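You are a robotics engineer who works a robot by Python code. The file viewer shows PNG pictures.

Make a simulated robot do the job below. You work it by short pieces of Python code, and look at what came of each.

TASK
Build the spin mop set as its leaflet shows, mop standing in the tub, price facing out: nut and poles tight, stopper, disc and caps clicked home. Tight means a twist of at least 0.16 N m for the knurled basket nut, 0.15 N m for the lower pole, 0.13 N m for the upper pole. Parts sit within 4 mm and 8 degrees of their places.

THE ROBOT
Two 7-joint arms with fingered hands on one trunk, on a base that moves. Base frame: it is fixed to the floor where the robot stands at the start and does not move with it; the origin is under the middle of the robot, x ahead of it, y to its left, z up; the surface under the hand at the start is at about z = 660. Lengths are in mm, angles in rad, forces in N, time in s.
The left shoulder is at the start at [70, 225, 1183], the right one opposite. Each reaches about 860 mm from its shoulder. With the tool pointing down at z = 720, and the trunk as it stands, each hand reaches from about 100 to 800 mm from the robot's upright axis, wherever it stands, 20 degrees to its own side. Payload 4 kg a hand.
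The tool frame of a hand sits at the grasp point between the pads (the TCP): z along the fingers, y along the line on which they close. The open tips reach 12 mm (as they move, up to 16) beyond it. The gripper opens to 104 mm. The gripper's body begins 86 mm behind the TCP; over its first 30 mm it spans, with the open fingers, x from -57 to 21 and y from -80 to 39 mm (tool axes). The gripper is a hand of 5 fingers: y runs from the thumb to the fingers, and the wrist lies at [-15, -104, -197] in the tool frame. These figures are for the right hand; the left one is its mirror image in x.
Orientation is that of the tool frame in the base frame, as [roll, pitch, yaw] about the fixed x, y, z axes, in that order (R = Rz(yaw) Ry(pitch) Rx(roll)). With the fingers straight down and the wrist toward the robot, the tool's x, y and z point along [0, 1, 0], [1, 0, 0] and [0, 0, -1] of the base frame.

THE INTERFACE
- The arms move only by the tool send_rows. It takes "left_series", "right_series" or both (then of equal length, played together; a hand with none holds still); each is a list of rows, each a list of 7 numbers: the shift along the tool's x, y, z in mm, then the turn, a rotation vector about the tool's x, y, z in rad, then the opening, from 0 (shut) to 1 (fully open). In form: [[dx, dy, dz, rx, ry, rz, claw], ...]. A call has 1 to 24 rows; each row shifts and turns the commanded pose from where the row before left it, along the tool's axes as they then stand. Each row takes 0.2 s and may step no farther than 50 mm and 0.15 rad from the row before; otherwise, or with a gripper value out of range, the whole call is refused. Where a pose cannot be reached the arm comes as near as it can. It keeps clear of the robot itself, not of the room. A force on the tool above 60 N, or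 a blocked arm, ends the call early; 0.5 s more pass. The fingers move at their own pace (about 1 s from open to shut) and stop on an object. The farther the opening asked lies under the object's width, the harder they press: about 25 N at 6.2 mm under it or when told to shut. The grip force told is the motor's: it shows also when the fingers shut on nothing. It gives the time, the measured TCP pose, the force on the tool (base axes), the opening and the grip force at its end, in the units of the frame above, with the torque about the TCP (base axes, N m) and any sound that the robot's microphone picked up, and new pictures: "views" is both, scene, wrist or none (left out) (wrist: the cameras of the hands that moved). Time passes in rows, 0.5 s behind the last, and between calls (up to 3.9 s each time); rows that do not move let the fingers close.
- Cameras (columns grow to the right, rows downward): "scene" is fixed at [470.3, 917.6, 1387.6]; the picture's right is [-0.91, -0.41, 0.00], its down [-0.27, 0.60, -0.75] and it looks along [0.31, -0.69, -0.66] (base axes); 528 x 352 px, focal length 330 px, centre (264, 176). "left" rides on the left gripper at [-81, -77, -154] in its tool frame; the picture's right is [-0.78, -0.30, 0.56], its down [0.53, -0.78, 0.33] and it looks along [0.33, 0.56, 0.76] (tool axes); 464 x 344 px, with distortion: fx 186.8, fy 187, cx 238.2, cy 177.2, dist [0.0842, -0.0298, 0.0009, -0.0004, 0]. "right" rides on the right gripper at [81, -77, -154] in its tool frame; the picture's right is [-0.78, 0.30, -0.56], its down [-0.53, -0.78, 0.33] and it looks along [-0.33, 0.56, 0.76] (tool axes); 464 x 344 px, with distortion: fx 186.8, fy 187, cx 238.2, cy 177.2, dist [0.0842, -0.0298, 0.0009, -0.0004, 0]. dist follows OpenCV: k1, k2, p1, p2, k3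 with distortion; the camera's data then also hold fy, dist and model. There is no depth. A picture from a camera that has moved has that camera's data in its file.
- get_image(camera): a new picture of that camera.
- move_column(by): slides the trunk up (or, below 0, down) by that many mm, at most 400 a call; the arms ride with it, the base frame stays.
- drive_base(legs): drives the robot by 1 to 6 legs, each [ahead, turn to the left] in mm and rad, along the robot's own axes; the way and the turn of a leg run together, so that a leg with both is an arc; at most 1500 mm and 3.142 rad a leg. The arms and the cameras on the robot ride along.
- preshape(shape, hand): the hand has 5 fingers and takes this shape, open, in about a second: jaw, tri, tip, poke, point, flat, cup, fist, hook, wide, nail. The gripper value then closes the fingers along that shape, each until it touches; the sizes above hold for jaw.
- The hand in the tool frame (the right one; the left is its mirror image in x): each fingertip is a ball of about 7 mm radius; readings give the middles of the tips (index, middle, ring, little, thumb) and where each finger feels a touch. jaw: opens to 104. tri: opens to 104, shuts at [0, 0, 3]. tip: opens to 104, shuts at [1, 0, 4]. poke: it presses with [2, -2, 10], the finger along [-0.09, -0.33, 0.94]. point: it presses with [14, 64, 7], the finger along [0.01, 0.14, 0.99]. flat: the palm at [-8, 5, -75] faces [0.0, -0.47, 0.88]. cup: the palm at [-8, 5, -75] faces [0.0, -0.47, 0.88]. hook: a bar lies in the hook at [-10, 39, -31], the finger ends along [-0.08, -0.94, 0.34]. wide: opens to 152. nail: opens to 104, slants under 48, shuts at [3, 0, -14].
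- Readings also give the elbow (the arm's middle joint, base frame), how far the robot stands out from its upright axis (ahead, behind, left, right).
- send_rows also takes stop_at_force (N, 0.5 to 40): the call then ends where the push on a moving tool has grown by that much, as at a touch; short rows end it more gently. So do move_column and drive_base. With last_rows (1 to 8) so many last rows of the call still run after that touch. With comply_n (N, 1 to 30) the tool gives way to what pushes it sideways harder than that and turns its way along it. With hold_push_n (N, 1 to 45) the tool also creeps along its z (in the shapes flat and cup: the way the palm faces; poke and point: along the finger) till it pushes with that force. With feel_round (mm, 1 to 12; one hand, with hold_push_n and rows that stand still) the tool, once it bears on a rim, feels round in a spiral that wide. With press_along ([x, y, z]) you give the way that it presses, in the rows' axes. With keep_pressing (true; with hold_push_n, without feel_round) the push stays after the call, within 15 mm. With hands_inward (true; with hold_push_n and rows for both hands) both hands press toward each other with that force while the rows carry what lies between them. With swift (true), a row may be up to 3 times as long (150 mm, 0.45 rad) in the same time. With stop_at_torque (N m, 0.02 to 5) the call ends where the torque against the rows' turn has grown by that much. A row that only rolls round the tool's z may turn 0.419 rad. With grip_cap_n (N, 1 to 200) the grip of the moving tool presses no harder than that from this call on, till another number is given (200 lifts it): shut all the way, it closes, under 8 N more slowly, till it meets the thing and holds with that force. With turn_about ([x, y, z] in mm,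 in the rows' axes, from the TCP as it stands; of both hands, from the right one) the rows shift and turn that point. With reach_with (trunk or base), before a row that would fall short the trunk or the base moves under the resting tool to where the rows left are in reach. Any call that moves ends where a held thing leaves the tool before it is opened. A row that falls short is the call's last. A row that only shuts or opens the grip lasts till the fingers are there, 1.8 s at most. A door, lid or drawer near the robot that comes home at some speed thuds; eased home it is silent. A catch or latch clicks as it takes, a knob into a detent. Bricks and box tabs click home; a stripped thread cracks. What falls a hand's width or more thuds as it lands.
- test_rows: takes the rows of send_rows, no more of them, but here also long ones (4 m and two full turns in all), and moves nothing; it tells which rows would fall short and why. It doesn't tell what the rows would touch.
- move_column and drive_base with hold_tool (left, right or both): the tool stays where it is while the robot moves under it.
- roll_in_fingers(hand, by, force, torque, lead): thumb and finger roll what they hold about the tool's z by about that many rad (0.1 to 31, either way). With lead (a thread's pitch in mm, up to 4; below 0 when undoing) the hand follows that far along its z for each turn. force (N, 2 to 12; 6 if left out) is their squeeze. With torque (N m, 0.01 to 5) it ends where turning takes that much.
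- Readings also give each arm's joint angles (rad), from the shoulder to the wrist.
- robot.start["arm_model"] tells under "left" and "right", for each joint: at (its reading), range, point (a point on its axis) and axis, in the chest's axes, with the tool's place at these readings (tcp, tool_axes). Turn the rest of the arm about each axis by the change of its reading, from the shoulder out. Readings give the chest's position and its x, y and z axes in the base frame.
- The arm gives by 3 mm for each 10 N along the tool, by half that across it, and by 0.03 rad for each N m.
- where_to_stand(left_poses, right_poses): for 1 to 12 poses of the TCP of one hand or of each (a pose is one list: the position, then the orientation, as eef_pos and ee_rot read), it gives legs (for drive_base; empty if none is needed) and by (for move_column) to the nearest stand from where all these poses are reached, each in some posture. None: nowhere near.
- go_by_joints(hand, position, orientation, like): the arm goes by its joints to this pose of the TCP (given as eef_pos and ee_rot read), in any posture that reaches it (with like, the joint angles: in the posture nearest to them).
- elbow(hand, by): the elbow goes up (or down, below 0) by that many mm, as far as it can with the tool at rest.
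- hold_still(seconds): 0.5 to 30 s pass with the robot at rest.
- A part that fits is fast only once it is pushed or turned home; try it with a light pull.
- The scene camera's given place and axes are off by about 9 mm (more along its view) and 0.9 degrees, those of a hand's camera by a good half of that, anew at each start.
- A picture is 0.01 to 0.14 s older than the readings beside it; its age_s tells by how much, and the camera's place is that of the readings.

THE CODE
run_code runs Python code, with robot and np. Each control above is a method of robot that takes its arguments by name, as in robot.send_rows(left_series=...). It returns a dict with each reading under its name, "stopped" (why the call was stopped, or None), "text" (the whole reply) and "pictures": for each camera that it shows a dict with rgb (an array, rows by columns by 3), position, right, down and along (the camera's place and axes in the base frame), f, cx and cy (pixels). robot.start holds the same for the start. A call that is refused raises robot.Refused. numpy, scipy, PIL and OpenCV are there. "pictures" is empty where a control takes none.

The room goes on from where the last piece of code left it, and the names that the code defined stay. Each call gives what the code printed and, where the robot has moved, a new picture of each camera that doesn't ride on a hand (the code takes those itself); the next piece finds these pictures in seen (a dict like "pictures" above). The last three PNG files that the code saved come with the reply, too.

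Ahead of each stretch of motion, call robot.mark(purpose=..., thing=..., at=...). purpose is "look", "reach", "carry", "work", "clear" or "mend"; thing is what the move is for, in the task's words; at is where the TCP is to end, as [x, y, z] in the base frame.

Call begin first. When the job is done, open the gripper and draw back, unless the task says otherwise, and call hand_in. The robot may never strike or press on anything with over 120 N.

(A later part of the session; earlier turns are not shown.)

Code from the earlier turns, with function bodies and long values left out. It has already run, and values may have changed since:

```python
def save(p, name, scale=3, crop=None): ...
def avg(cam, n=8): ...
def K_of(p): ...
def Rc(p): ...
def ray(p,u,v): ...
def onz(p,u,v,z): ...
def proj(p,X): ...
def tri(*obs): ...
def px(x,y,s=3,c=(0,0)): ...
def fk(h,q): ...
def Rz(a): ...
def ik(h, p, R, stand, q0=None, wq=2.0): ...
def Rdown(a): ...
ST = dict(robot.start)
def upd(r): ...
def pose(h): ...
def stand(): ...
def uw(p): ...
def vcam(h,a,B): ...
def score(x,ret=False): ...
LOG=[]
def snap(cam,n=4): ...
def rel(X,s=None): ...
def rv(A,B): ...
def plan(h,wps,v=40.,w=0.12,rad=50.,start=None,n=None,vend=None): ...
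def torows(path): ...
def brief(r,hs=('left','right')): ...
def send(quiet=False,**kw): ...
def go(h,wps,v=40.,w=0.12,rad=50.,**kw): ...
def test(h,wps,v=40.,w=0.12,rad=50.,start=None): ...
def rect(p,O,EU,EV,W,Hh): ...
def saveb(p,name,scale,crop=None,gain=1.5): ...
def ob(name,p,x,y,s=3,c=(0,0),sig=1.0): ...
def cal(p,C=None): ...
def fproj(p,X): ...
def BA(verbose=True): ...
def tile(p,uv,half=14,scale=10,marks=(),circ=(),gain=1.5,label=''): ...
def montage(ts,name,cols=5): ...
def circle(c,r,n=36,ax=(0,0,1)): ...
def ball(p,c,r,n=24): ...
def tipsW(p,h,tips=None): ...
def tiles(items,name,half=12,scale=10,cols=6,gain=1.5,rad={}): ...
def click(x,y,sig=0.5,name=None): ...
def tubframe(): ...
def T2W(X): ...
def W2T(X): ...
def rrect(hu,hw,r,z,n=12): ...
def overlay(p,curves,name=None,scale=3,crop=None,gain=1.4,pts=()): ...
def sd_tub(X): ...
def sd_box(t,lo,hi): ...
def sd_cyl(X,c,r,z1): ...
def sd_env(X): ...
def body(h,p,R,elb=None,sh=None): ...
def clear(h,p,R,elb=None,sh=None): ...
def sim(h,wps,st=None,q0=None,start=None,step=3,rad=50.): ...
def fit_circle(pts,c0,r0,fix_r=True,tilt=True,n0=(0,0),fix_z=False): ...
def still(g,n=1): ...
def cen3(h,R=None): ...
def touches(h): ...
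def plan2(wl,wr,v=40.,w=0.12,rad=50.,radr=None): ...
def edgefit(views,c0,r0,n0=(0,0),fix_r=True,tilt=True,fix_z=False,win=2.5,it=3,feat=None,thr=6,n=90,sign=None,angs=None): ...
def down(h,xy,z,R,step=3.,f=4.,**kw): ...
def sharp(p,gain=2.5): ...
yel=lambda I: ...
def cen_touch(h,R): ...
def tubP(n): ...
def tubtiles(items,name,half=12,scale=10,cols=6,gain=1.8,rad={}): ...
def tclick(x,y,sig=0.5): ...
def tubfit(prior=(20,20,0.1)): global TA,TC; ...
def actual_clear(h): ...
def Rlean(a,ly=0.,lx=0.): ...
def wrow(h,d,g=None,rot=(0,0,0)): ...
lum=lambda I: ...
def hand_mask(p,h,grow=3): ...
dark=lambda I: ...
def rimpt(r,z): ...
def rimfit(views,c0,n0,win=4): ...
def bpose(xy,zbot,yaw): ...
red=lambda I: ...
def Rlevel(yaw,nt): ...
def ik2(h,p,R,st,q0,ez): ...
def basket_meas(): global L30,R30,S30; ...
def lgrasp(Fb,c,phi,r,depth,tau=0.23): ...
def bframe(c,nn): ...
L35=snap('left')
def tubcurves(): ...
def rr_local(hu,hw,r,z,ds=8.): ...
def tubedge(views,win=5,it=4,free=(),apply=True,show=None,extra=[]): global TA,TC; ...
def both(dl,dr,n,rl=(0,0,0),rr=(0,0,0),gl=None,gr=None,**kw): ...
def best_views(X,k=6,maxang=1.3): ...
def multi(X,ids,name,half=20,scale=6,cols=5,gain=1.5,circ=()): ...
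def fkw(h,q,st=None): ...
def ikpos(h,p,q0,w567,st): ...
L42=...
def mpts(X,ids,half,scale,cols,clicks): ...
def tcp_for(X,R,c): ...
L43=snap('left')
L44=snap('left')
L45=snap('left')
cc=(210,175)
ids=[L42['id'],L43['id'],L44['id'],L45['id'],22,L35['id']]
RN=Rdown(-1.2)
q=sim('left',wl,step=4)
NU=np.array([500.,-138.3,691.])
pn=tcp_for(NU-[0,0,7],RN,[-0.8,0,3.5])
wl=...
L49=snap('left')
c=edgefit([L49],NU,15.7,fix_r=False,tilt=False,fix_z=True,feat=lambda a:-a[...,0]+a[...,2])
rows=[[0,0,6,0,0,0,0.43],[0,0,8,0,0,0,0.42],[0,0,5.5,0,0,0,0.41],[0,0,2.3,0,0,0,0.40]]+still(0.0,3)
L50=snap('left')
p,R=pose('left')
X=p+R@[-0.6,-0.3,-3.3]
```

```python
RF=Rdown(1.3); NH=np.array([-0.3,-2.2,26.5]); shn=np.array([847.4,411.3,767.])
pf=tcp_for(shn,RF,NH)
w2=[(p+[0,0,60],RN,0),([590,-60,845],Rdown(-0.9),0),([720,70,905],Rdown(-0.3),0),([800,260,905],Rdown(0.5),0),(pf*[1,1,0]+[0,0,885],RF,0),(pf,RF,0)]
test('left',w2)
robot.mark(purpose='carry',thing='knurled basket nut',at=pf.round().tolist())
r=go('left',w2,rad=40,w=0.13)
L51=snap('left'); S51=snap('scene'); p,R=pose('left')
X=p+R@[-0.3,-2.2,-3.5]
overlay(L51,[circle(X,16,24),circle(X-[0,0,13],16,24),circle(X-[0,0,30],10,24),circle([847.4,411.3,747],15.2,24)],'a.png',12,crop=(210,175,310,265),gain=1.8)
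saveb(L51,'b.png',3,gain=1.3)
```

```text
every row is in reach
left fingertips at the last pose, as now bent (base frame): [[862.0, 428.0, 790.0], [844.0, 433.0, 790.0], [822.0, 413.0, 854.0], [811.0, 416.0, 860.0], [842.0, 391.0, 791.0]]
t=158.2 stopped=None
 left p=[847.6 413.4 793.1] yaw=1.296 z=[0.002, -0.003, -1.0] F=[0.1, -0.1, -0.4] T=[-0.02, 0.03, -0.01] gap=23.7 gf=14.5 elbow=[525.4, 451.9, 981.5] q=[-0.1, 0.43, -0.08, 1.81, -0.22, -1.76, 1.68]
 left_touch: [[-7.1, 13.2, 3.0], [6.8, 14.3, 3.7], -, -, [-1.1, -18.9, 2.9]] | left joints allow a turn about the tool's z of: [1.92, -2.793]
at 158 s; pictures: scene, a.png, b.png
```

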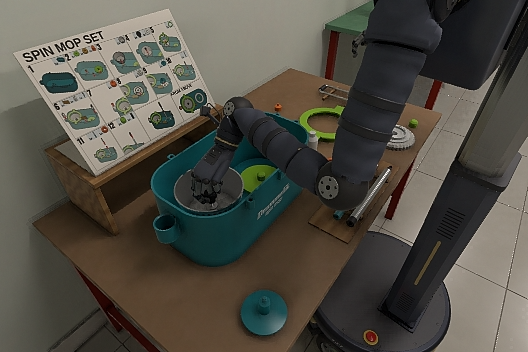

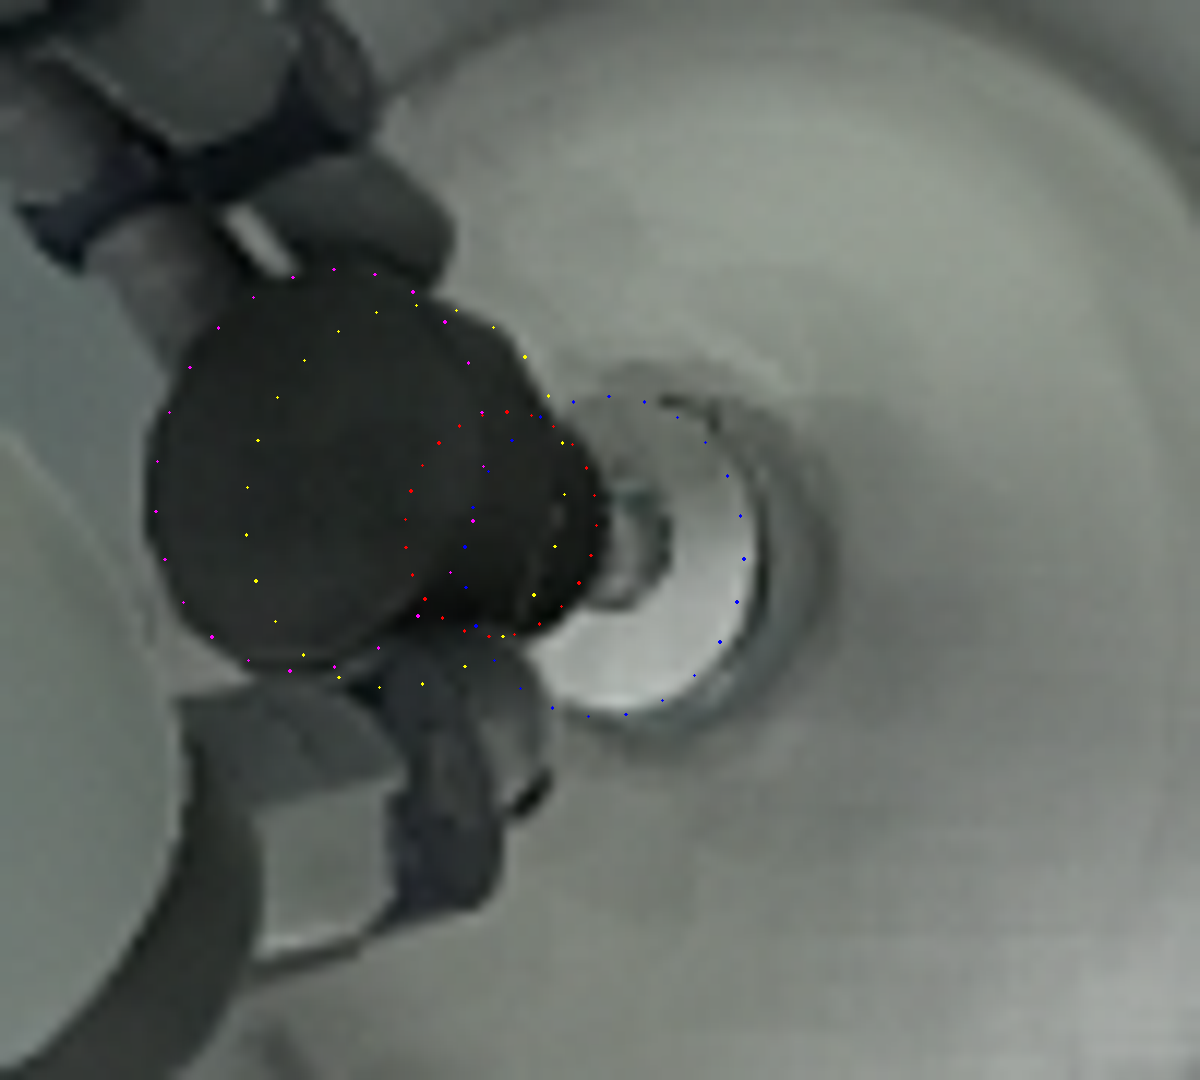

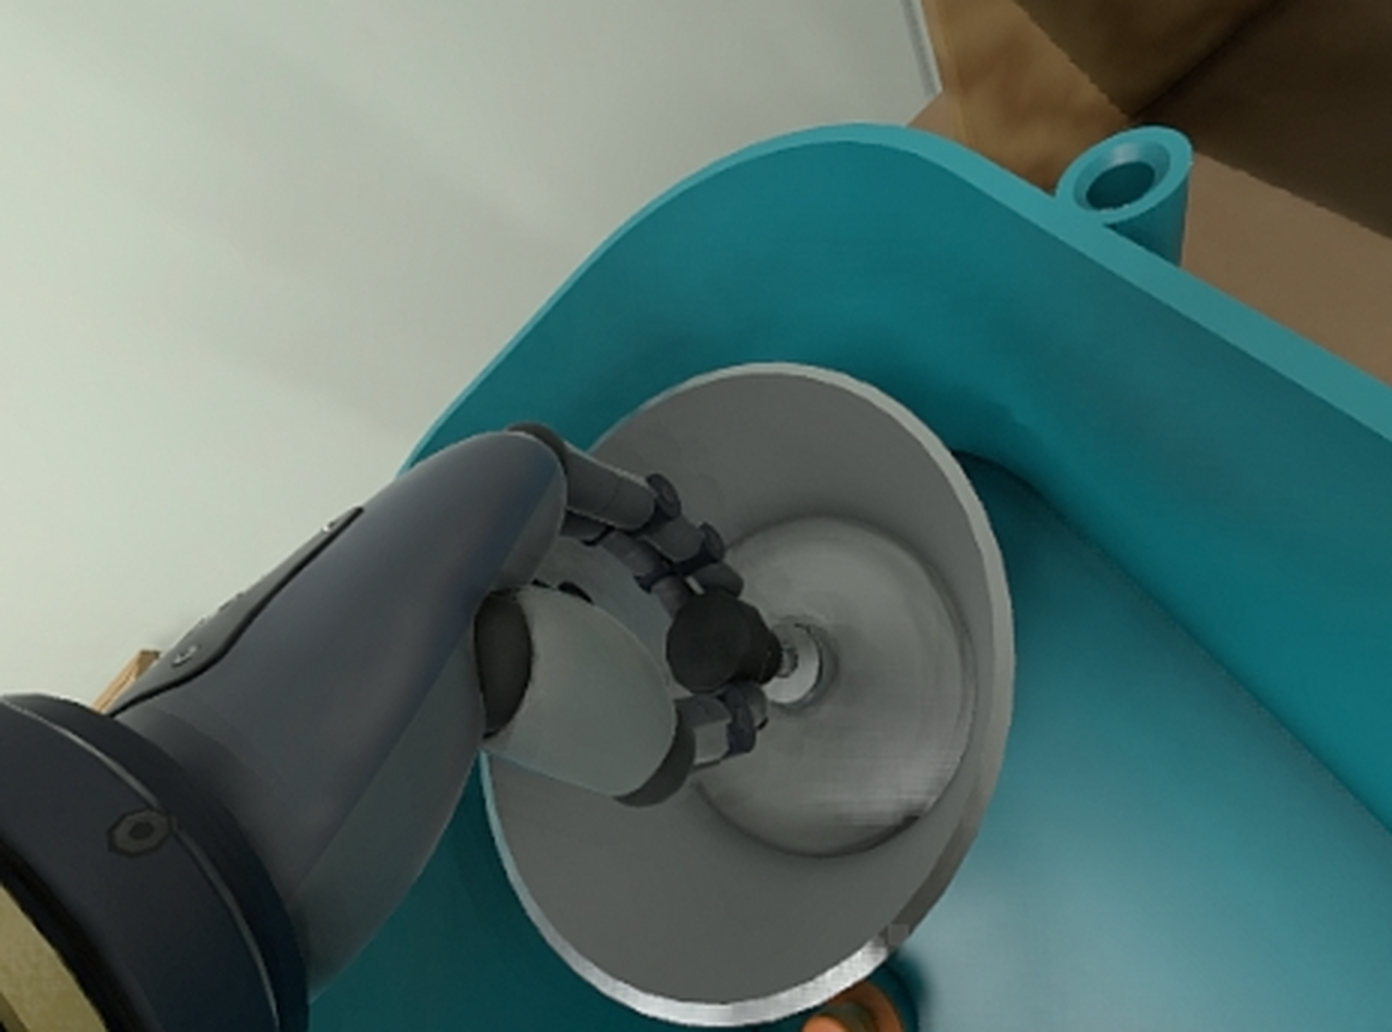

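```python
wp=np.array([px(x,y,12,cc) for x,y in [(660,408),(712,440),(748,500),(757,560),(745,620),(705,675),(650,705),(600,712),(555,700)]])
cw=fit_circle([(L51,wp)],[847,411,747],15.2,tilt=False,fix_z=True); print(cw)
nb=np.array([px(x,y,12,cc) for x,y in [(565,432),(595,470),(608,520),(600,570),(575,612),(535,635),(500,640)]])
cb=fit_circle([(L51,nb)],X-[0,0,30],10.3,tilt=False,fix_z=True); print(cb)
nt=np.array([px(x,y,12,cc) for x,y in [(145,490),(160,590),(210,650),(280,672),(175,380),(230,305),(330,268)]])
ct=fit_circle([(L51,nt)],X,16.2,tilt=False,fix_z=True); print(ct, R.T@(ct[0]-p), R.T@(cb[0]-p))
d=cw[0]-cb[0]; print(d)
```

```text
(array([848.36, 410.66, 747.  ]), array([0., 0., 1.]), 15.2, np.float64(0.5294331432021105))
(array([847.66, 410.48, 766.61]), array([0., 0., 1.]), 10.3, np.float64(0.30629434824802104))
(array([846.43, 411.91, 796.61]), array([0., 0., 1.]), 16.2, np.float64(0.2603291184239104)) [ 0.71 -1.76 -3.5 ] [-0.77 -2.72 26.5 ]
[  0.7    0.18 -19.61]
at 158 s; pictures: none, as the robot has not moved
```

```python
robot.mark(purpose='work',thing='knurled basket nut',at=[848,413,775])
rows=[wrow('left',[0.6,0,-2])]+[wrow('left',[0,0,-2.5])]*7
r=send(left=rows,stop_at_force=3.0)
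print(r['text'][-900:])
L52=snap('left'); p,R=pose('left'); X=p+R@[0.3,-2,-3.5]
overlay(L52,[circle(X,16,24),circle(X-[0,0,13],16,24),circle(X-[0,0,30],10,24),circle([848.2,410.8,747],15.2,24)],'a.png',12,crop=(210,175,310,265),gain=1.8)
```

```text
t=160.3 stopped=stopped in row 8 (left hand): the force on the tool changed by as much as was asked; the commanded pose now lies on the row's line, as far along as the tool got
 left p=[849.6 412.7 780.1] yaw=1.296 z=[0.004, -0.004, -1.0] F=[0.8, -1.0, 0.6] T=[-0.01, 0.0, 0.04] gap=24.1 gf=13.8 elbow=[522.7, 446.8, 981.5] q=[-0.09, 0.42, -0.09, 1.77, -0.23, -1.72, 1.69]
 left_touch: [[-6.9, 12.4, 3.7], [6.8, 14.3, 5.2], -, -, [-0.5, -18.4, 2.3]] | left joints allow a turn about the tool's z of: [1.92, -2.618] | stopped in row 8 (left hand): the force on the tool changed by as much as was asked; the commanded pose now lies on the row's line, as far along as the tool got
8.0, 901.8]
right_ee_rot: [2.937, 0.001, 1.573]
right_contact_force: [0.1, -0.7, -0.3]
right_wrist_torque: [-0.02, 0.02, -0.02]
right_finger_gap: 50.0
right_grasp_force: 0.0
right_shape: tri
right_fingertips: [[7.8, 32.0, 3.6], [-9.4, 32.9, 3.6], [-25.5, -7.5, -55.4], [-37.2, -7.6, -61.0], [0.5, -33.0, 2.9]]
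right_joint angles: [-0.438, 0.632, 0.419, 2.018, -2.093, 0.937, 2.719]
right_elbow: [216.1, -277.4, 1036.9]
left joints allow a turn about the tool's z of: [1.92, -2.618]
trunk travel left (down, up): [-777.0, 163.0]
robot x, y, heading: [363.7, 124.5, -0.294]
stands out: [476.0, 270.0, 477.0, 507.0]
chest position: [359.8, 123.0, 1282.3]
chest axes: [[0.9559, -0.2935, -0.0002], [0.2935, 0.9559, 0.0004], [0.0, -0.0005, 1.0]]
stopped in row 8 (left hand): the force on the tool changed by as much as was asked; the commanded pose now lies on the row's line, as far along as the tool got
at 160 s; pictures: scene, a.png
```

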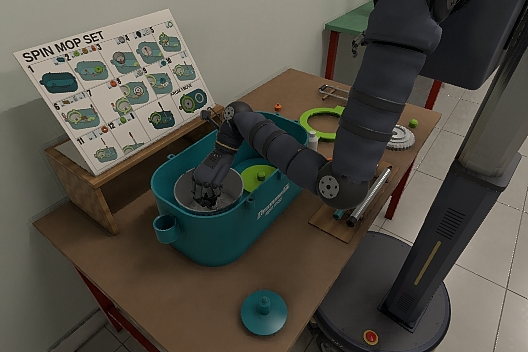

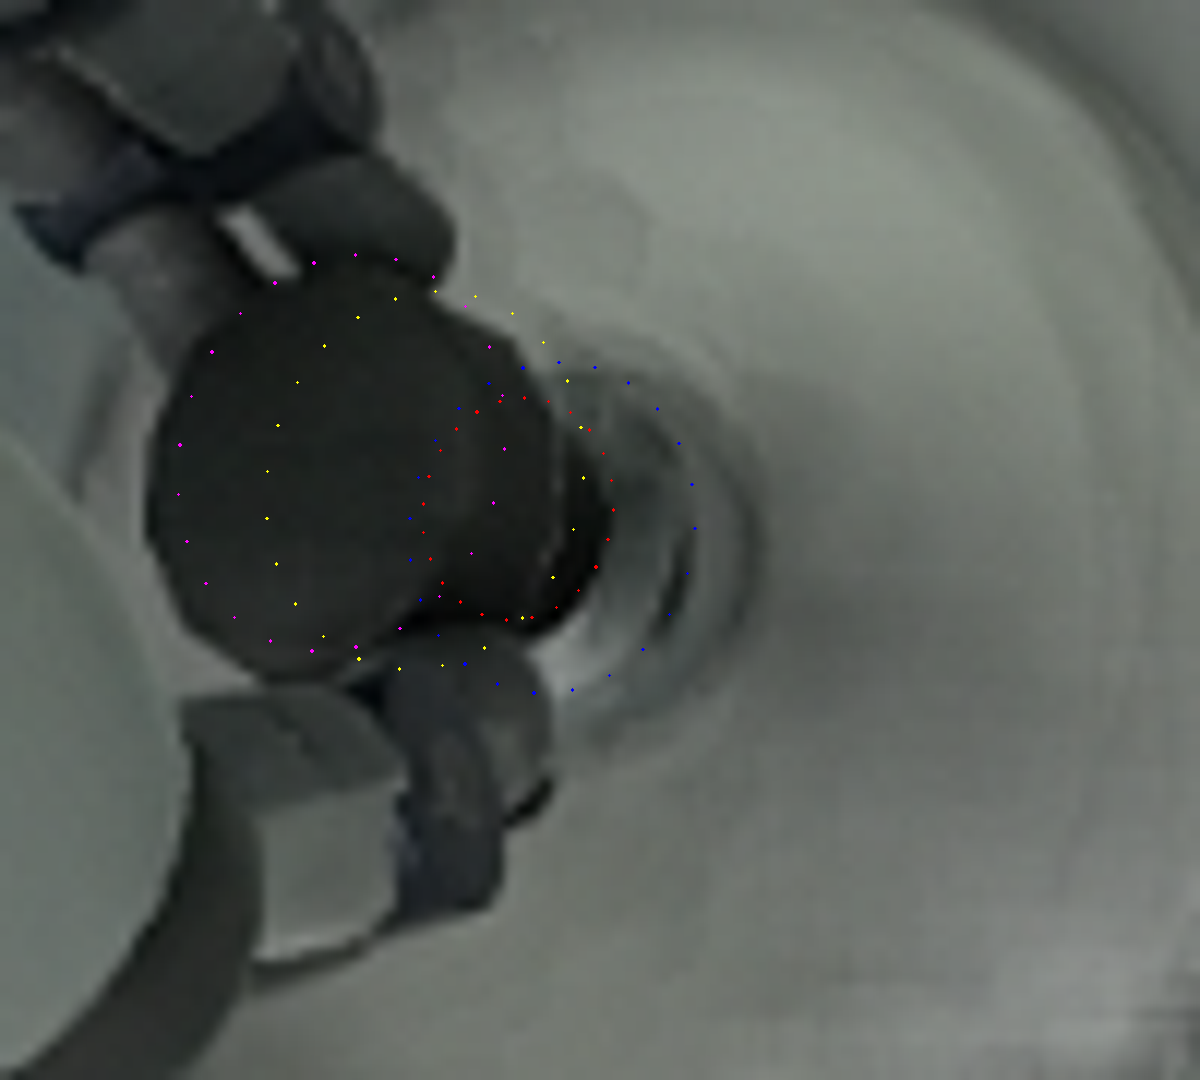

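```python
def turnrows(a,step,g):
    n=int(np.ceil(abs(a)/step)); return [[0,0,0,0,0,a/n,g]]*n
print(robot.test_rows(left_series=turnrows(1.8,0.3,0)+turnrows(-3.0,0.3,0))['text'])
q=sim('left',[(p,Rdown(-0.5),0),(p,Rdown(1.0),0),(p,Rdown(2.5),0)],step=4)
z0=pose('left')[0][2]
r=send(left=turnrows(1.8,0.2,0.0),hold_push_n=2.5,stop_at_torque=0.2,turn_about=[0,-2.3,0],grip_cap_n=10)
print(r['text'][-600:])
L53=snap('left'); saveb(L53,'a.png',12,crop=(210,175,310,265),gain=1.8)
```

```text
every row is in reach
left fingertips at the last pose, as now bent (base frame): [[841.0, 431.0, 777.0], [830.0, 418.0, 777.0], [837.0, 391.0, 846.0], [830.0, 381.0, 851.0], [867.0, 399.0, 778.0]]
[850. 413. 780.] e=0 [-0.09  0.42 -0.09  1.77 -0.23 -1.72  1.69] elb [524. 447. 980.] [(62, 'palm', 'tub'), (69, 'palm', 'holder')]
[850. 413. 780.] e=0 [-0.22  0.56 -0.13  1.86 -0.13 -1.47  1.5 ] elb [ 505.  496. 1005.] [(57, 'palm', 'tub'), (64, 'palm', 'holder')]
[850. 413. 780.] e=0 [-0.35  0.77 -0.15  1.91  0.03 -1.12  1.28] elb [ 500.  554. 1052.] [(55, 'palm', 'tub'), (62, 'palm', 'holder')]
[850. 413. 780.] e=0 [-0.42  1.03 -0.23  1.87  0.22 -0.71  1.04] elb [ 525.  601. 1115.] [(56, 'flange', 'tub'), (64, 'palm', 'holder')]
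[850. 413. 780.] e=0 [-0.35  1.2  -0.38  1.81  0.39 -0.44  0.85] elb [ 557.  617. 1158.] [(59, 'flange', 'tub'), (67, 'palm', 'holder')]
[850. 413. 780.] e=0 [-0.4   0.94 -0.2   1.89  0.14 -0.87  1.15] elb [ 514.  588. 1093.] [(56, 'palm', 'tub'), (63, 'palm', 'holder')]
[850. 413. 780.] e=0 [-0.3   0.71 -0.16  1.9  -0.03 -1.26  1.38] elb [ 503.  537. 1035.] [(56, 'palm', 'tub'), (63, 'palm', 'holder')]
[850. 413. 780.] e=0 [-0.16  0.52 -0.14  1.82 -0.16 -1.6   1.6 ] elb [516. 479. 995.] [(59, 'palm', 'tub'), (67, 'palm', 'holder')]
[850. 413. 780.] e=0 [-0.01  0.36 -0.07  1.68 -0.26 -1.85  1.83] elb [543. 423. 973.] [(66, 'palm', 'tub'), (73, 'palm', 'holder')]
[850. 413. 780.] e=0 [ 0.15  0.14  0.18  1.51 -0.48 -1.99  1.97] elb [572. 344. 963.] [(64, 'palm', 'tub'), (81, 'palm', 'holder')]
[850. 413. 780.] e=0 [ 0.37 -0.07  0.58  1.34 -0.81 -1.99  2.09] elb [619. 266. 981.] [(64, 'flange', 'tub'), (88, 'palm', 'holder')]
[850. 413. 780.] e=0 [ 0.39 -0.08  0.61  1.33 -0.82 -1.99  2.11] elb [623. 263. 984.] [(63, 'flange', 'tub'), (89, 'palm', 'holder')]
t=162.5 stopped=None
 left p=[849.4 410.  778.9] yaw=-0.501 z=[0.005, 0.005, -1.0] F=[-0.8, -1.4, 2.7] T=[0.02, 0.01, 0.02] gap=24.2 gf=9.9 elbow=[573.4, 620.7, 1170.1] q=[-0.26, 1.27, -0.5, 1.77, 0.56, -0.32, 0.61]
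 left_touch: [[-7.1, 13.4, 3.8], [7.0, 13.2, 4.4], -, -, [1.4, -19.2, 3.9]] | left joints allow a turn about the tool's z of: [0.0, -4.538]
r_gap: 50.0
right_grasp_force: 0.0
right_shape: tri
right_fingertips: [[7.8, 32.0, 3.6], [-9.4, 32.9, 3.6], [-25.5, -7.5, -55.4], [-37.2, -7.6, -61.0], [0.5, -33.0, 2.9]]
right_joint angles: [-0.438, 0.632, 0.419, 2.018, -2.093, 0.937, 2.719]
right_elbow: [216.1, -277.4, 1036.9]
left joints allow a turn about the tool's z of: [0.0, -4.538]
trunk travel left (down, up): [-777.0, 163.0]
robot x, y, heading: [363.6, 124.5, -0.294]
stands out: [476.0, 270.0, 608.0, 507.0]
chest position: [359.9, 123.1, 1282.3]
chest axes: [[0.956, -0.2933, -0.0002], [0.2933, 0.956, 0.0003], [0.0001, -0.0003, 1.0]]
at 162 s; pictures: scene, a.png
```

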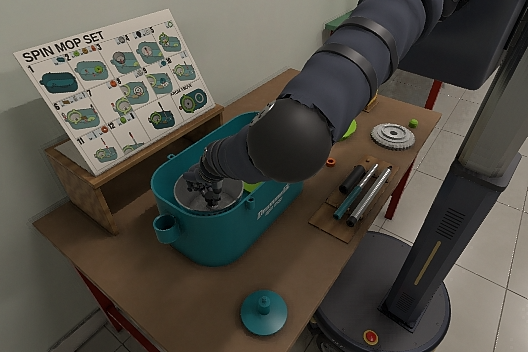

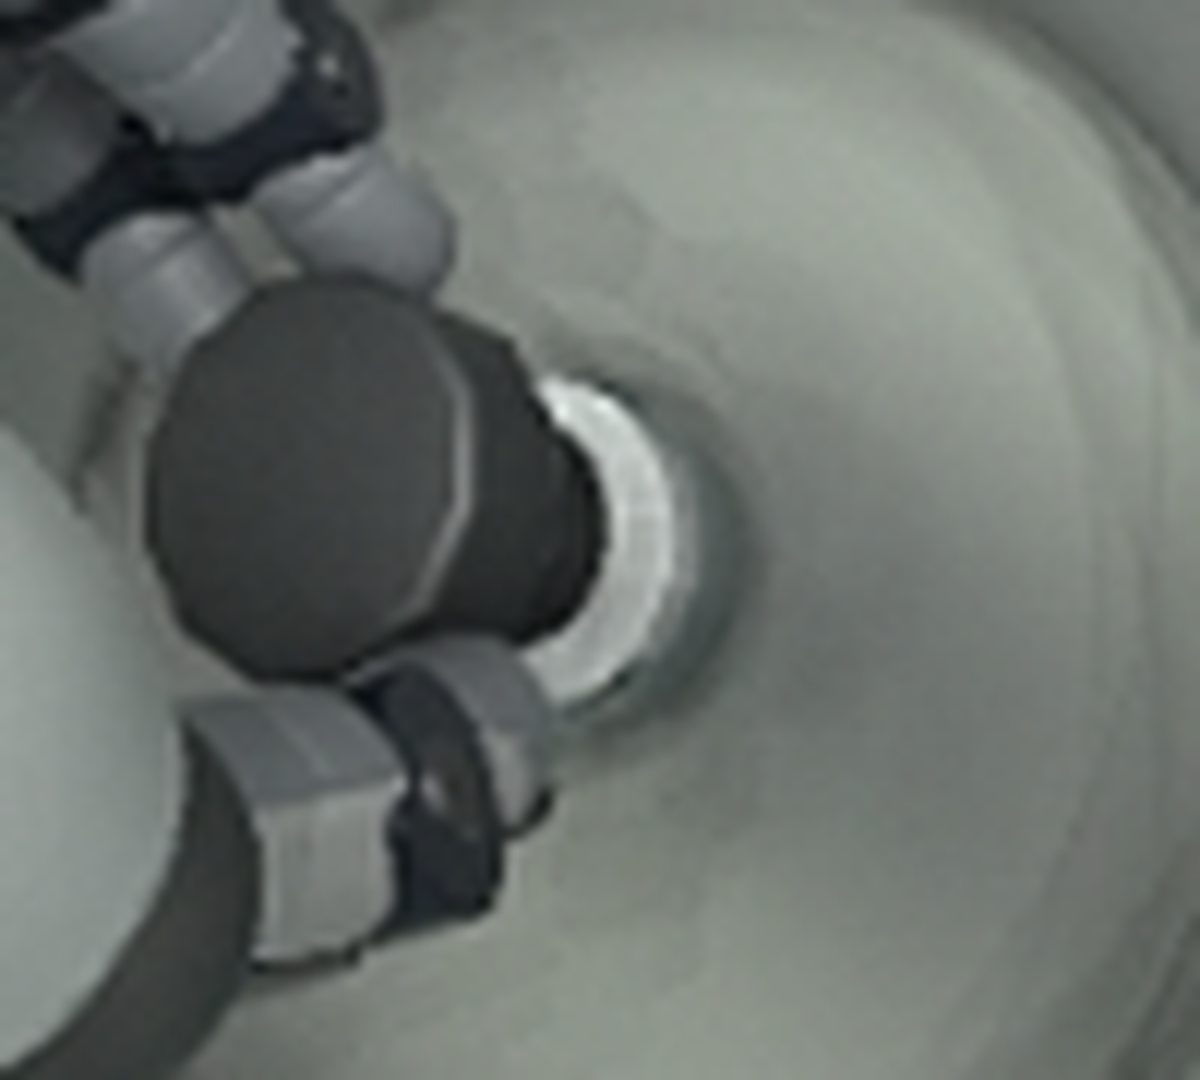

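```python
def meanT(h):
    return np.array(ST[h+'_wrist_torque'])
def nut_stroke(a=2.7,step=0.3,tq=0.2,cap=10,shift=(0,0),h='left',gopen=0.43,push=2.0,relief=0.7):
    ra=send(**{h:[[0,0,-relief,0,0,0,0.3],[shift[0],shift[1],0,0,0,0,gopen]]+turnrows(-a,0.4,gopen)+[[0,0,0,0,0,0,0.0]]},grip_cap_n=cap,quiet=True)
    print('  back:',ra['stopped'],np.round(ST[h+'_eef_pos'],1),'gf',ST[h+'_grasp_force'],'F',ST[h+'_contact_force'],ST.get(h+'_touch'))
    if ra['stopped']: return ra
    return send(**{h:turnrows(a,step,0.0)},hold_push_n=push,stop_at_torque=tq)
def nutz(P):
    p,R=P['tcp'],P['Rt']
    cw=edgefit([P],[848,411,747],15.2,fix_r=True,tilt=False,fix_z=True,feat=lambda a:a[...,2],thr=25)
    return cw
r=nut_stroke(shift=(0.3,-1.5))
L54=snap('left')
if not r['stopped']:
    r=nut_stroke(); L55=snap('left')
montage([tile(P,(250,217),30,8,gain=1.8)[0] for P in (L53,L54,LOG[-1])],'a.png',3)
```

```text
back: None [849.8 409.8 780.9] gf 7.2 F [0.0, -0.1, -0.1] [[-7.0, 16.1, 4.5], [5.2, 15.9, 4.0], None, None, [-0.1, -16.0, 2.6]]
t=169.2 stopped=None
 left p=[849.2 411.7 779.7] yaw=-0.498 z=[0.003, 0.004, -1.0] F=[-0.9, 0.4, 0.2] T=[0.02, 0.07, 0.03] gap=27.2 gf=10.3 elbow=[551.7, 615.5, 1151.5] q=[-0.4, 1.16, -0.28, 1.77, 0.74, -0.38, 0.33]
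 left_touch: [[-6.8, 15.0, 4.1], [6.8, 14.9, 4.1], -, -, [-1.0, -15.9, 2.9]] | left joints allow a turn about the tool's z of: [0.175, -4.538]
  back: None [850.6 410.2 779. ] gf 10.0 F [1.4, -0.2, 0.5] [[-6.1, 16.0, 4.1], [7.1, 17.2, 4.7], None, None, [-0.1, -15.9, 3.1]]
t=176.2 stopped=None
 left p=[847.7 410.1 778.7] yaw=-0.503 z=[0.002, 0.007, -1.0] F=[-0.9, -0.7, 0.6] T=[-0.03, 0.0, 0.04] gap=25.9 gf=10.3 elbow=[547.4, 615.5, 1151.7] q=[-0.4, 1.16, -0.29, 1.77, 0.72, -0.38, 0.34]
 left_touch: [[-7.0, 15.4, 4.2], [7.0, 15.6, 4.1], -, -, [0.4, -15.7, 3.2]] | left joints allow a turn about the tool's z of: [0.175, -4.538]
at 176 s; pictures: scene, a.png
```

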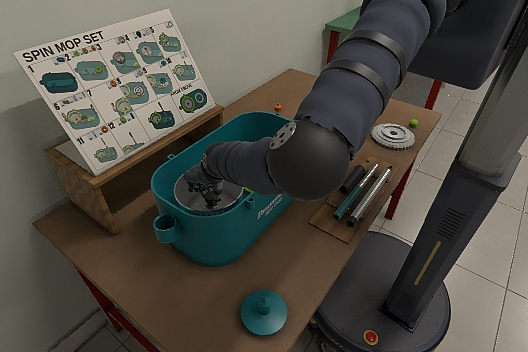

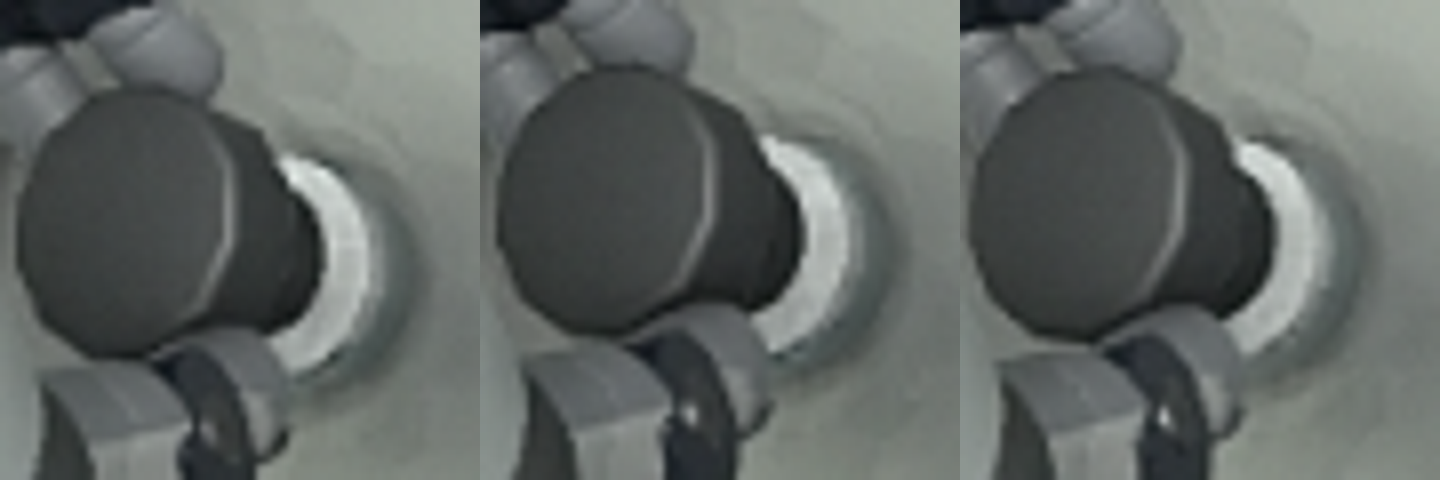

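```python
def band(P):
    im=np.asarray(P['rgb'],float)[...,2]; out=[]
    for v in range(212,224):
        row=im[v,250:275]; pk=row.argmax(); hi=row[pk]; lo=row[:pk].min()
        xs=np.arange(len(row)); 
        i=pk
        while row[i]>(hi+lo)/2: i-=1
        xl=i+((hi+lo)/2-row[i])/(row[i+1]-row[i])
        g=-np.diff(row[pk:pk+7]); j=g.argmax(); xr=pk+j+0.5+(0.5*(g[j-1]-g[j+1])/(g[j-1]-2*g[j]+g[j+1]) if 0<j<len(g)-1 else 0)
        out.append(xr-xl)
    return np.round(np.median(out),2)
print([band(P) for P in (L53,L54,L55)])
NL=[]
for k in range(3):
    r=nut_stroke(a=3.0,step=0.3,tq=0.2,cap=10,relief=0.3)
    P=snap('left'); NL.append(P); print('band',band(P))
    if r['stopped']: break
montage([tile(P,(250,217),30,8,gain=1.8)[0] for P in NL],'a.png',3)
```

```text
[np.float64(5.39), np.float64(5.41), np.float64(5.7)]
  back: None [849.6 411.9 779. ] gf 9.5 F [-1.5, 0.4, 0.6] [[-6.8, 15.0, 4.0], [7.4, 15.3, 3.8], None, None, [-0.8, -15.6, 3.6]]
t=183.5 stopped=None
 left p=[849.4 411.6 777.6] yaw=-0.503 z=[0.007, 0.008, -1.0] F=[-0.2, -0.7, 1.9] T=[-0.01, 0.0, 0.04] gap=27.1 gf=9.4 elbow=[523.3, 600.4, 1121.6] q=[-0.45, 1.03, -0.12, 1.76, 0.84, -0.48, 0.09]
 left_touch: [[-7.8, 14.9, 3.9], [7.0, 15.4, 3.8], -, -, [-1.7, -16.8, 2.9]] | left joints allow a turn about the tool's z of: [0.175, -4.538]
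band 4.94
  back: None [847.9 410.7 777.5] gf 10.6 F [-1.1, -0.4, -0.4] [[-7.3, 16.0, 4.3], [5.7, 16.2, 4.2], None, None, [-0.4, -17.3, 2.9]]
t=190.3 stopped=None
 left p=[849.5 409.7 777.2] yaw=-0.507 z=[0.006, 0.008, -1.0] F=[1.6, -1.9, -0.6] T=[-0.02, 0.02, 0.03] gap=24.9 gf=9.7 elbow=[526.1, 606.0, 1120.4] q=[-0.45, 1.04, -0.14, 1.76, 0.84, -0.47, 0.1]
 left_touch: [[-7.5, 14.0, 4.5], [5.5, 15.3, 4.7], -, -, [-0.8, -17.0, 3.5]] | left joints allow a turn about the tool's z of: [0.175, -4.538]
band 4.39
  back: None [847.5 412.3 776.2] gf 7.7 F [-2.6, 0.6, 0.4] [[-6.0, 15.0, 4.4], [7.5, 15.3, 5.0], None, None, [-0.1, -17.5, 3.7]]
t=197.5 stopped=None
 left p=[848.5 411.  776.2] yaw=-0.506 z=[0.001, 0.004, -1.0] F=[1.6, 0.7, 2.7] T=[-0.03, -0.02, 0.07] gap=26.9 gf=9.5 elbow=[525.1, 603.8, 1122.4] q=[-0.44, 1.05, -0.16, 1.75, 0.84, -0.46, 0.12]
 left_touch: [[-7.0, 14.9, 4.3], [7.8, 14.8, 3.8], -, -, [0.0, -17.1, 2.6]] | left joints allow a turn about the tool's z of: [0.175, -4.538]
band 4.39
at 198 s; pictures: scene, a.png
```

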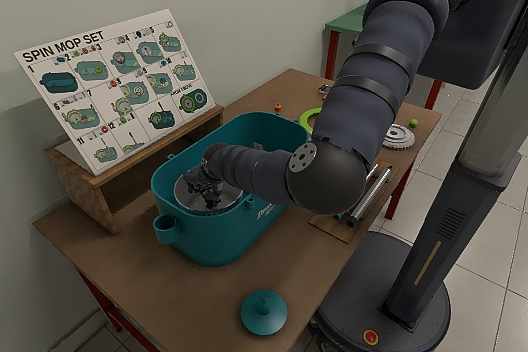

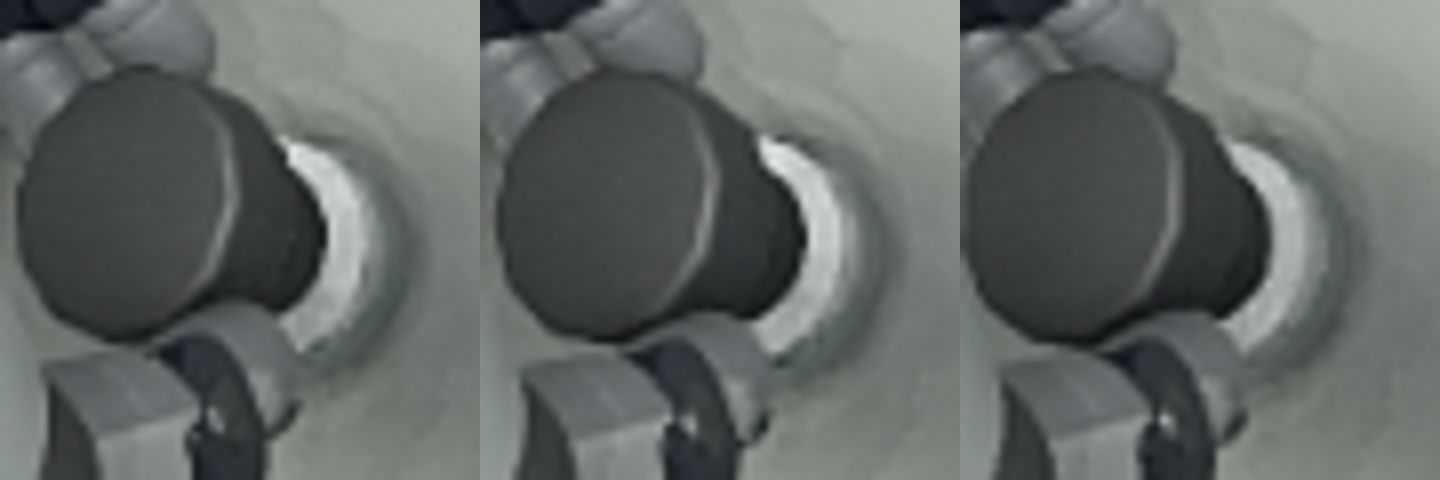

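```python
NL=[]
for k in range(3):
    r=nut_stroke(a=3.0,step=0.25,tq=0.17,cap=10,relief=0.3)
    P=snap('left'); NL.append(P); print('band',band(P))
    if r['stopped'] or ST['left_wrist_torque'][2]>0.12: break
montage([tile(P,(250,217),30,8,gain=1.8)[0] for P in NL],'a.png',3)
```

```text
back: None [847.9 411.6 774.9] gf 7.8 F [-0.2, 0.4, -0.6] [[-7.0, 14.2, 5.3], [6.9, 15.8, 4.6], None, None, [-0.3, -17.4, 2.9]]
t=205.2 stopped=None
 left p=[848.  410.3 773.9] yaw=-0.501 z=[0.006, 0.007, -1.0] F=[-0.1, -1.0, 0.1] T=[-0.03, -0.03, 0.03] gap=26.4 gf=10.2 elbow=[525.1, 606.0, 1127.8] q=[-0.44, 1.06, -0.17, 1.75, 0.81, -0.45, 0.15]
 left_touch: [[-7.0, 15.0, 4.4], [6.6, 15.0, 4.2], -, -, [-0.3, -17.6, 3.3]] | left joints allow a turn about the tool's z of: [0.175, -4.363]
band 4.54
  back: None [848.  412.4 772.6] gf 10.0 F [-0.3, 0.1, 0.6] [[-5.7, 14.6, 4.0], [7.4, 14.4, 4.1], None, None, [0.2, -17.2, 3.1]]
t=212.4 stopped=None
 left p=[847.3 410.8 771.5] yaw=-0.499 z=[0.005, 0.004, -1.0] F=[2.3, -2.4, 0.1] T=[0.01, 0.01, 0.03] gap=27.4 gf=9.9 elbow=[530.1, 609.0, 1125.6] q=[-0.43, 1.06, -0.19, 1.74, 0.8, -0.44, 0.17]
 left_touch: [[-6.1, 15.3, 2.4], [5.5, 15.5, 2.7], -, -, [0.5, -16.6, 3.3]] | left joints allow a turn about the tool's z of: [0.175, -4.363]
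band 3.84
  back: None [848.5 411.6 770.4] gf 7.1 F [-0.7, -0.7, 1.1] [[-6.5, 15.6, 3.3], [6.9, 14.6, 3.4], None, None, [-0.2, -17.4, 2.7]]
t=219.6 stopped=None
 left p=[845.1 411.1 766.2] yaw=-0.497 z=[-0.002, 0.001, -1.0] F=[-1.2, -3.0, 0.6] T=[0.01, 0.06, 0.06] gap=22.7 gf=10.1 elbow=[529.6, 601.5, 1126.5] q=[-0.41, 1.06, -0.22, 1.73, 0.8, -0.42, 0.17]
 left_touch: [[-6.4, 15.4, -0.7], [6.8, 17.4, -0.7], -, -, [-0.3, -14.8, -1.2]] | left joints allow a turn about the tool's z of: [0.175, -4.363]
band 3.83
at 220 s; pictures: scene, a.png
```

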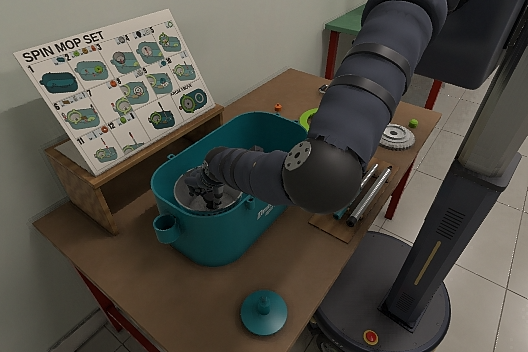

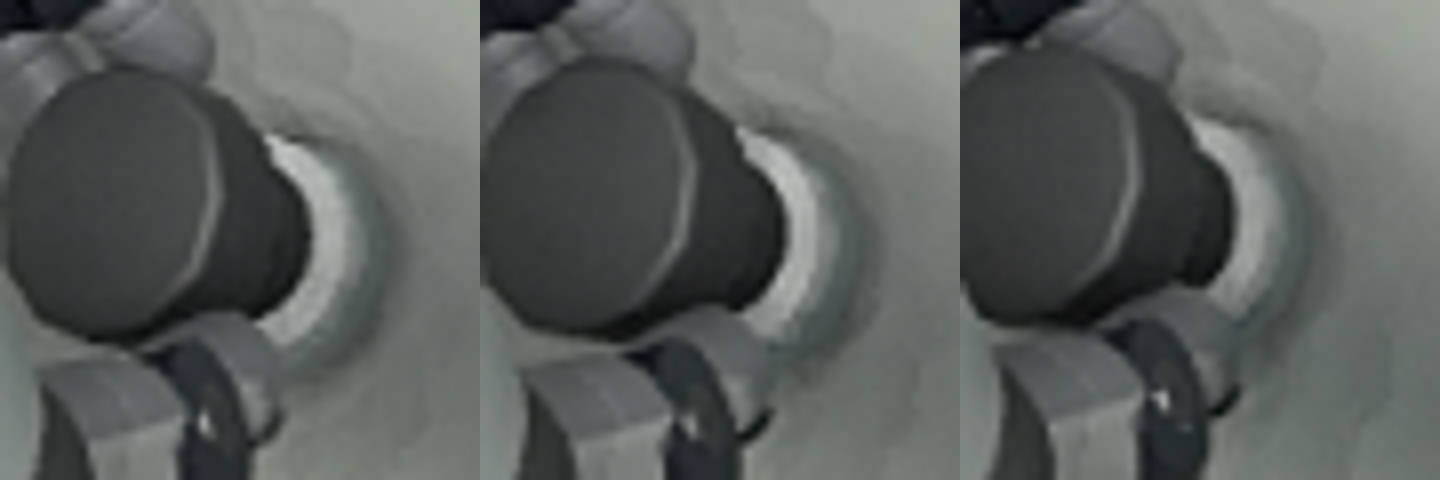

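```python
p,R=pose('left')
ra=send(left=[[0,0,-0.3,0,0,0,0.3],[0,0,-0.3,0,0,0,0.43]]+[[0,0,-7/4,0,0,-0.4,0.43]]*4,quiet=True); brief(ra,('left',))
P=snap('left'); p,R=pose('left')
ct=edgefit([P],[848,411,777],16.0,fix_r=True,tilt=False,fix_z=True,feat=lambda a:-a[...,2],thr=10); print(ct, R.T@(ct[0]-p))
cw=nutz(P); print(cw)
overlay(P,[circle(ct[0],16,24),circle(ct[0]-[0,0,13],16,24),circle(ct[0]-[0,0,30],10.3,24),circle(ct[0]-[0,0,30],15.2,24)],'a.png',12,crop=(200,175,300,265),gain=1.8)
```

```text
t=222.3 stopped=None
 left p=[848.5 410.3 776.6] yaw=1.102 z=[0.001, -0.005, -1.0] F=[0.1, 0.2, 0.4] T=[0.0, 0.0, 0.0] gap=43.9 gf=0.1 elbow=[481.9, 396.3, 964.0] q=[-0.16, 0.22, 0.11, 1.81, -0.39, -1.51, 1.34]
 left joints allow a turn about the tool's z of: [1.745, -2.793]
(array([845.81, 413.86, 777.  ]), array([0., 0., 1.]), 16.0, np.float64(1.526683511226817), [20]) [ 4.01  1.96 -0.42]
(array([843.2 , 415.72, 747.  ]), array([0., 0., 1.]), 15.2, np.float64(0.22465829565702553), [4])
at 222 s; pictures: scene, a.png
```

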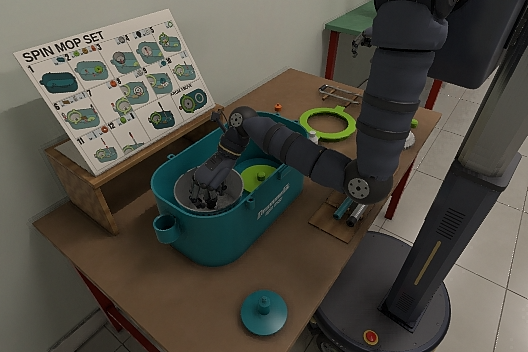

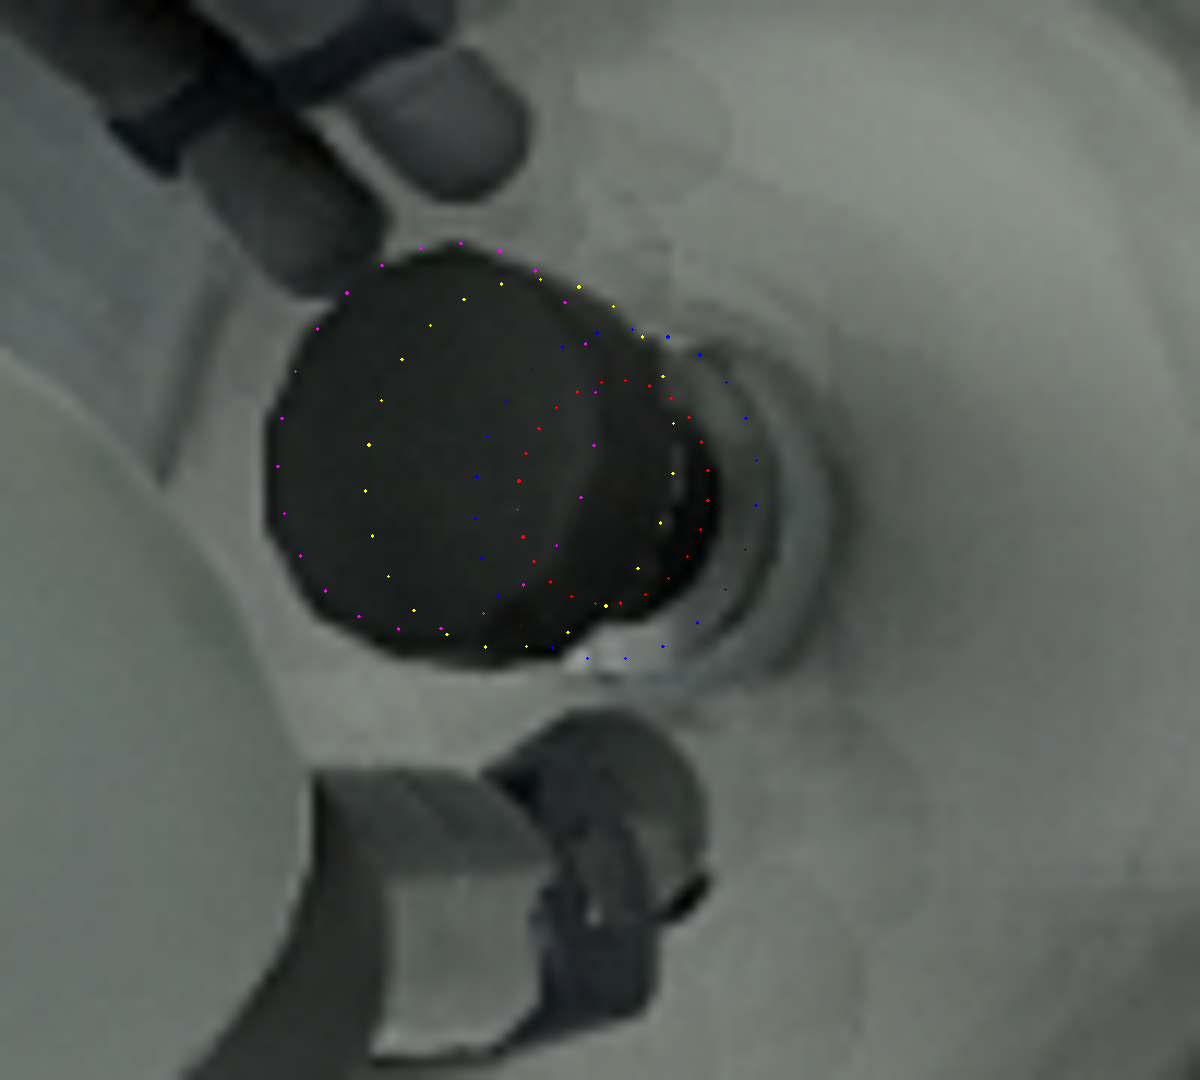

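```python
c2=(200,175)
nt=np.array([px(x,y,12,c2) for x,y in [(265,460),(272,530),(305,600),(380,652),(460,243),(380,270),(305,345),(270,425)]])
nb=np.array([px(x,y,12,c2) for x,y in [(690,415),(715,460),(720,510),(700,570),(660,610),(620,625)]])
for z in (776,777,778):
    ct=fit_circle([(P,nt)],[846,413,z],16.2,tilt=False,fix_z=True); cb=fit_circle([(P,nb)],[846,413,z-30],10.3,tilt=False,fix_z=True)
    print(z,ct[0],cb[0],R.T@(ct[0]-p),R.T@(cb[0]-p))
S56=snap('scene'); tubedge([S56],apply=False,win=2); tubedge([P],apply=False)
```

```text
776 [844.03 414.94 776.  ] [845.21 412.41 746.  ] [6.08 2.12 0.57] [ 3.98  0.54 30.59]
777 [844.35 414.14 777.  ] [845.4  411.91 747.  ] [ 5.44  1.55 -0.42] [ 3.58  0.18 29.59]
778 [844.67 413.35 778.  ] [845.59 411.42 748.  ] [ 4.79  0.98 -1.42] [ 3.19 -0.19 28.59]
tubedge [826.08 301.66  -0.2  121.   228.    86.   849.5 ] d [0.9 0.6 4.4] n 52 med 0.08 shaft [847.6 409.7 760.9]
tubedge [824.38 304.03  -0.2  121.   228.    86.   849.5 ] d [-0.8  3.  -2.2] n 44 med 0.16 shaft [846.6 411.9 760.9]
at 222 s; pictures: none, as the robot has not moved
```

```python
ra=send(left=[[2.2,0.6,1.5,0,0,0,0.42],[1.6,0.4,1.2,0,0,0,0.38]]+still(0.0,2),grip_cap_n=22)
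P0=snap('left')
r=send(left=turnrows(1.2,0.07,0.0),stop_at_torque=0.2)
P1=snap('left')
montage([tile(P_,(245,214),30,8,gain=2.2)[0] for P_ in (P0,P1)],'a.png',2); print(band(P0),band(P1))
```

```text
t=224.2 stopped=None
 left p=[845.2 414.5 774.4] yaw=1.098 z=[0.001, -0.005, -1.0] F=[-0.3, 1.7, 0.1] T=[-0.01, -0.07, 0.05] gap=22.8 gf=17.9 elbow=[480.9, 400.0, 962.2] q=[-0.17, 0.22, 0.11, 1.81, -0.39, -1.5, 1.33]
 left_touch: [[-8.5, 13.9, 4.9], [6.3, 11.9, 4.0], -, -, [-1.0, -18.1, 3.4]] | left joints allow a turn about the tool's z of: [1.745, -2.793]
t=226.6 stopped=stopped in row 7 (left hand): the torque grew by the amount asked; the commanded pose is now the measured one
 left p=[846.  416.2 774.6] yaw=0.704 z=[0.004, 0.004, -1.0] F=[0.1, 1.7, -0.1] T=[0.01, 0.02, 0.26] gap=21.1 gf=22.0 elbow=[457.9, 452.2, 979.6] q=[-0.3, 0.36, 0.09, 1.88, -0.21, -1.27, 1.11]
 left_touch: [[-9.1, 14.7, 4.9], [5.5, 11.2, 3.9], -, -, [-2.3, -18.2, 2.9]] | left joints allow a turn about the tool's z of: [1.396, -3.316] | stopped in row 7 (left hand): the torque grew by the amount asked; the commanded pose is now the measured one
Traceback (most recent call last):
  File "code121", line 6, in <module>
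    montage([tile(P_,(245,214),30,8,gain=2.2)[0] for P_ in (P0,P1)],'a.png',2); print(band(P0),band(P1))
                                                                                      ~~~~^^^^
  File "code117", line 10, in band
    g=-np.diff(row[pk:pk+7]); j=g.argmax(); xr=pk+j+0.5+(0.5*(g[j-1]-g[j+1])/(g[j-1]-2*g[j]+g[j+1]) if 0<j<len(g)-1 else 0)
                                ~~~~~~~~^^
ValueError: attempt to get argmax of an empty sequence
at 227 s; pictures: scene, a.png
```

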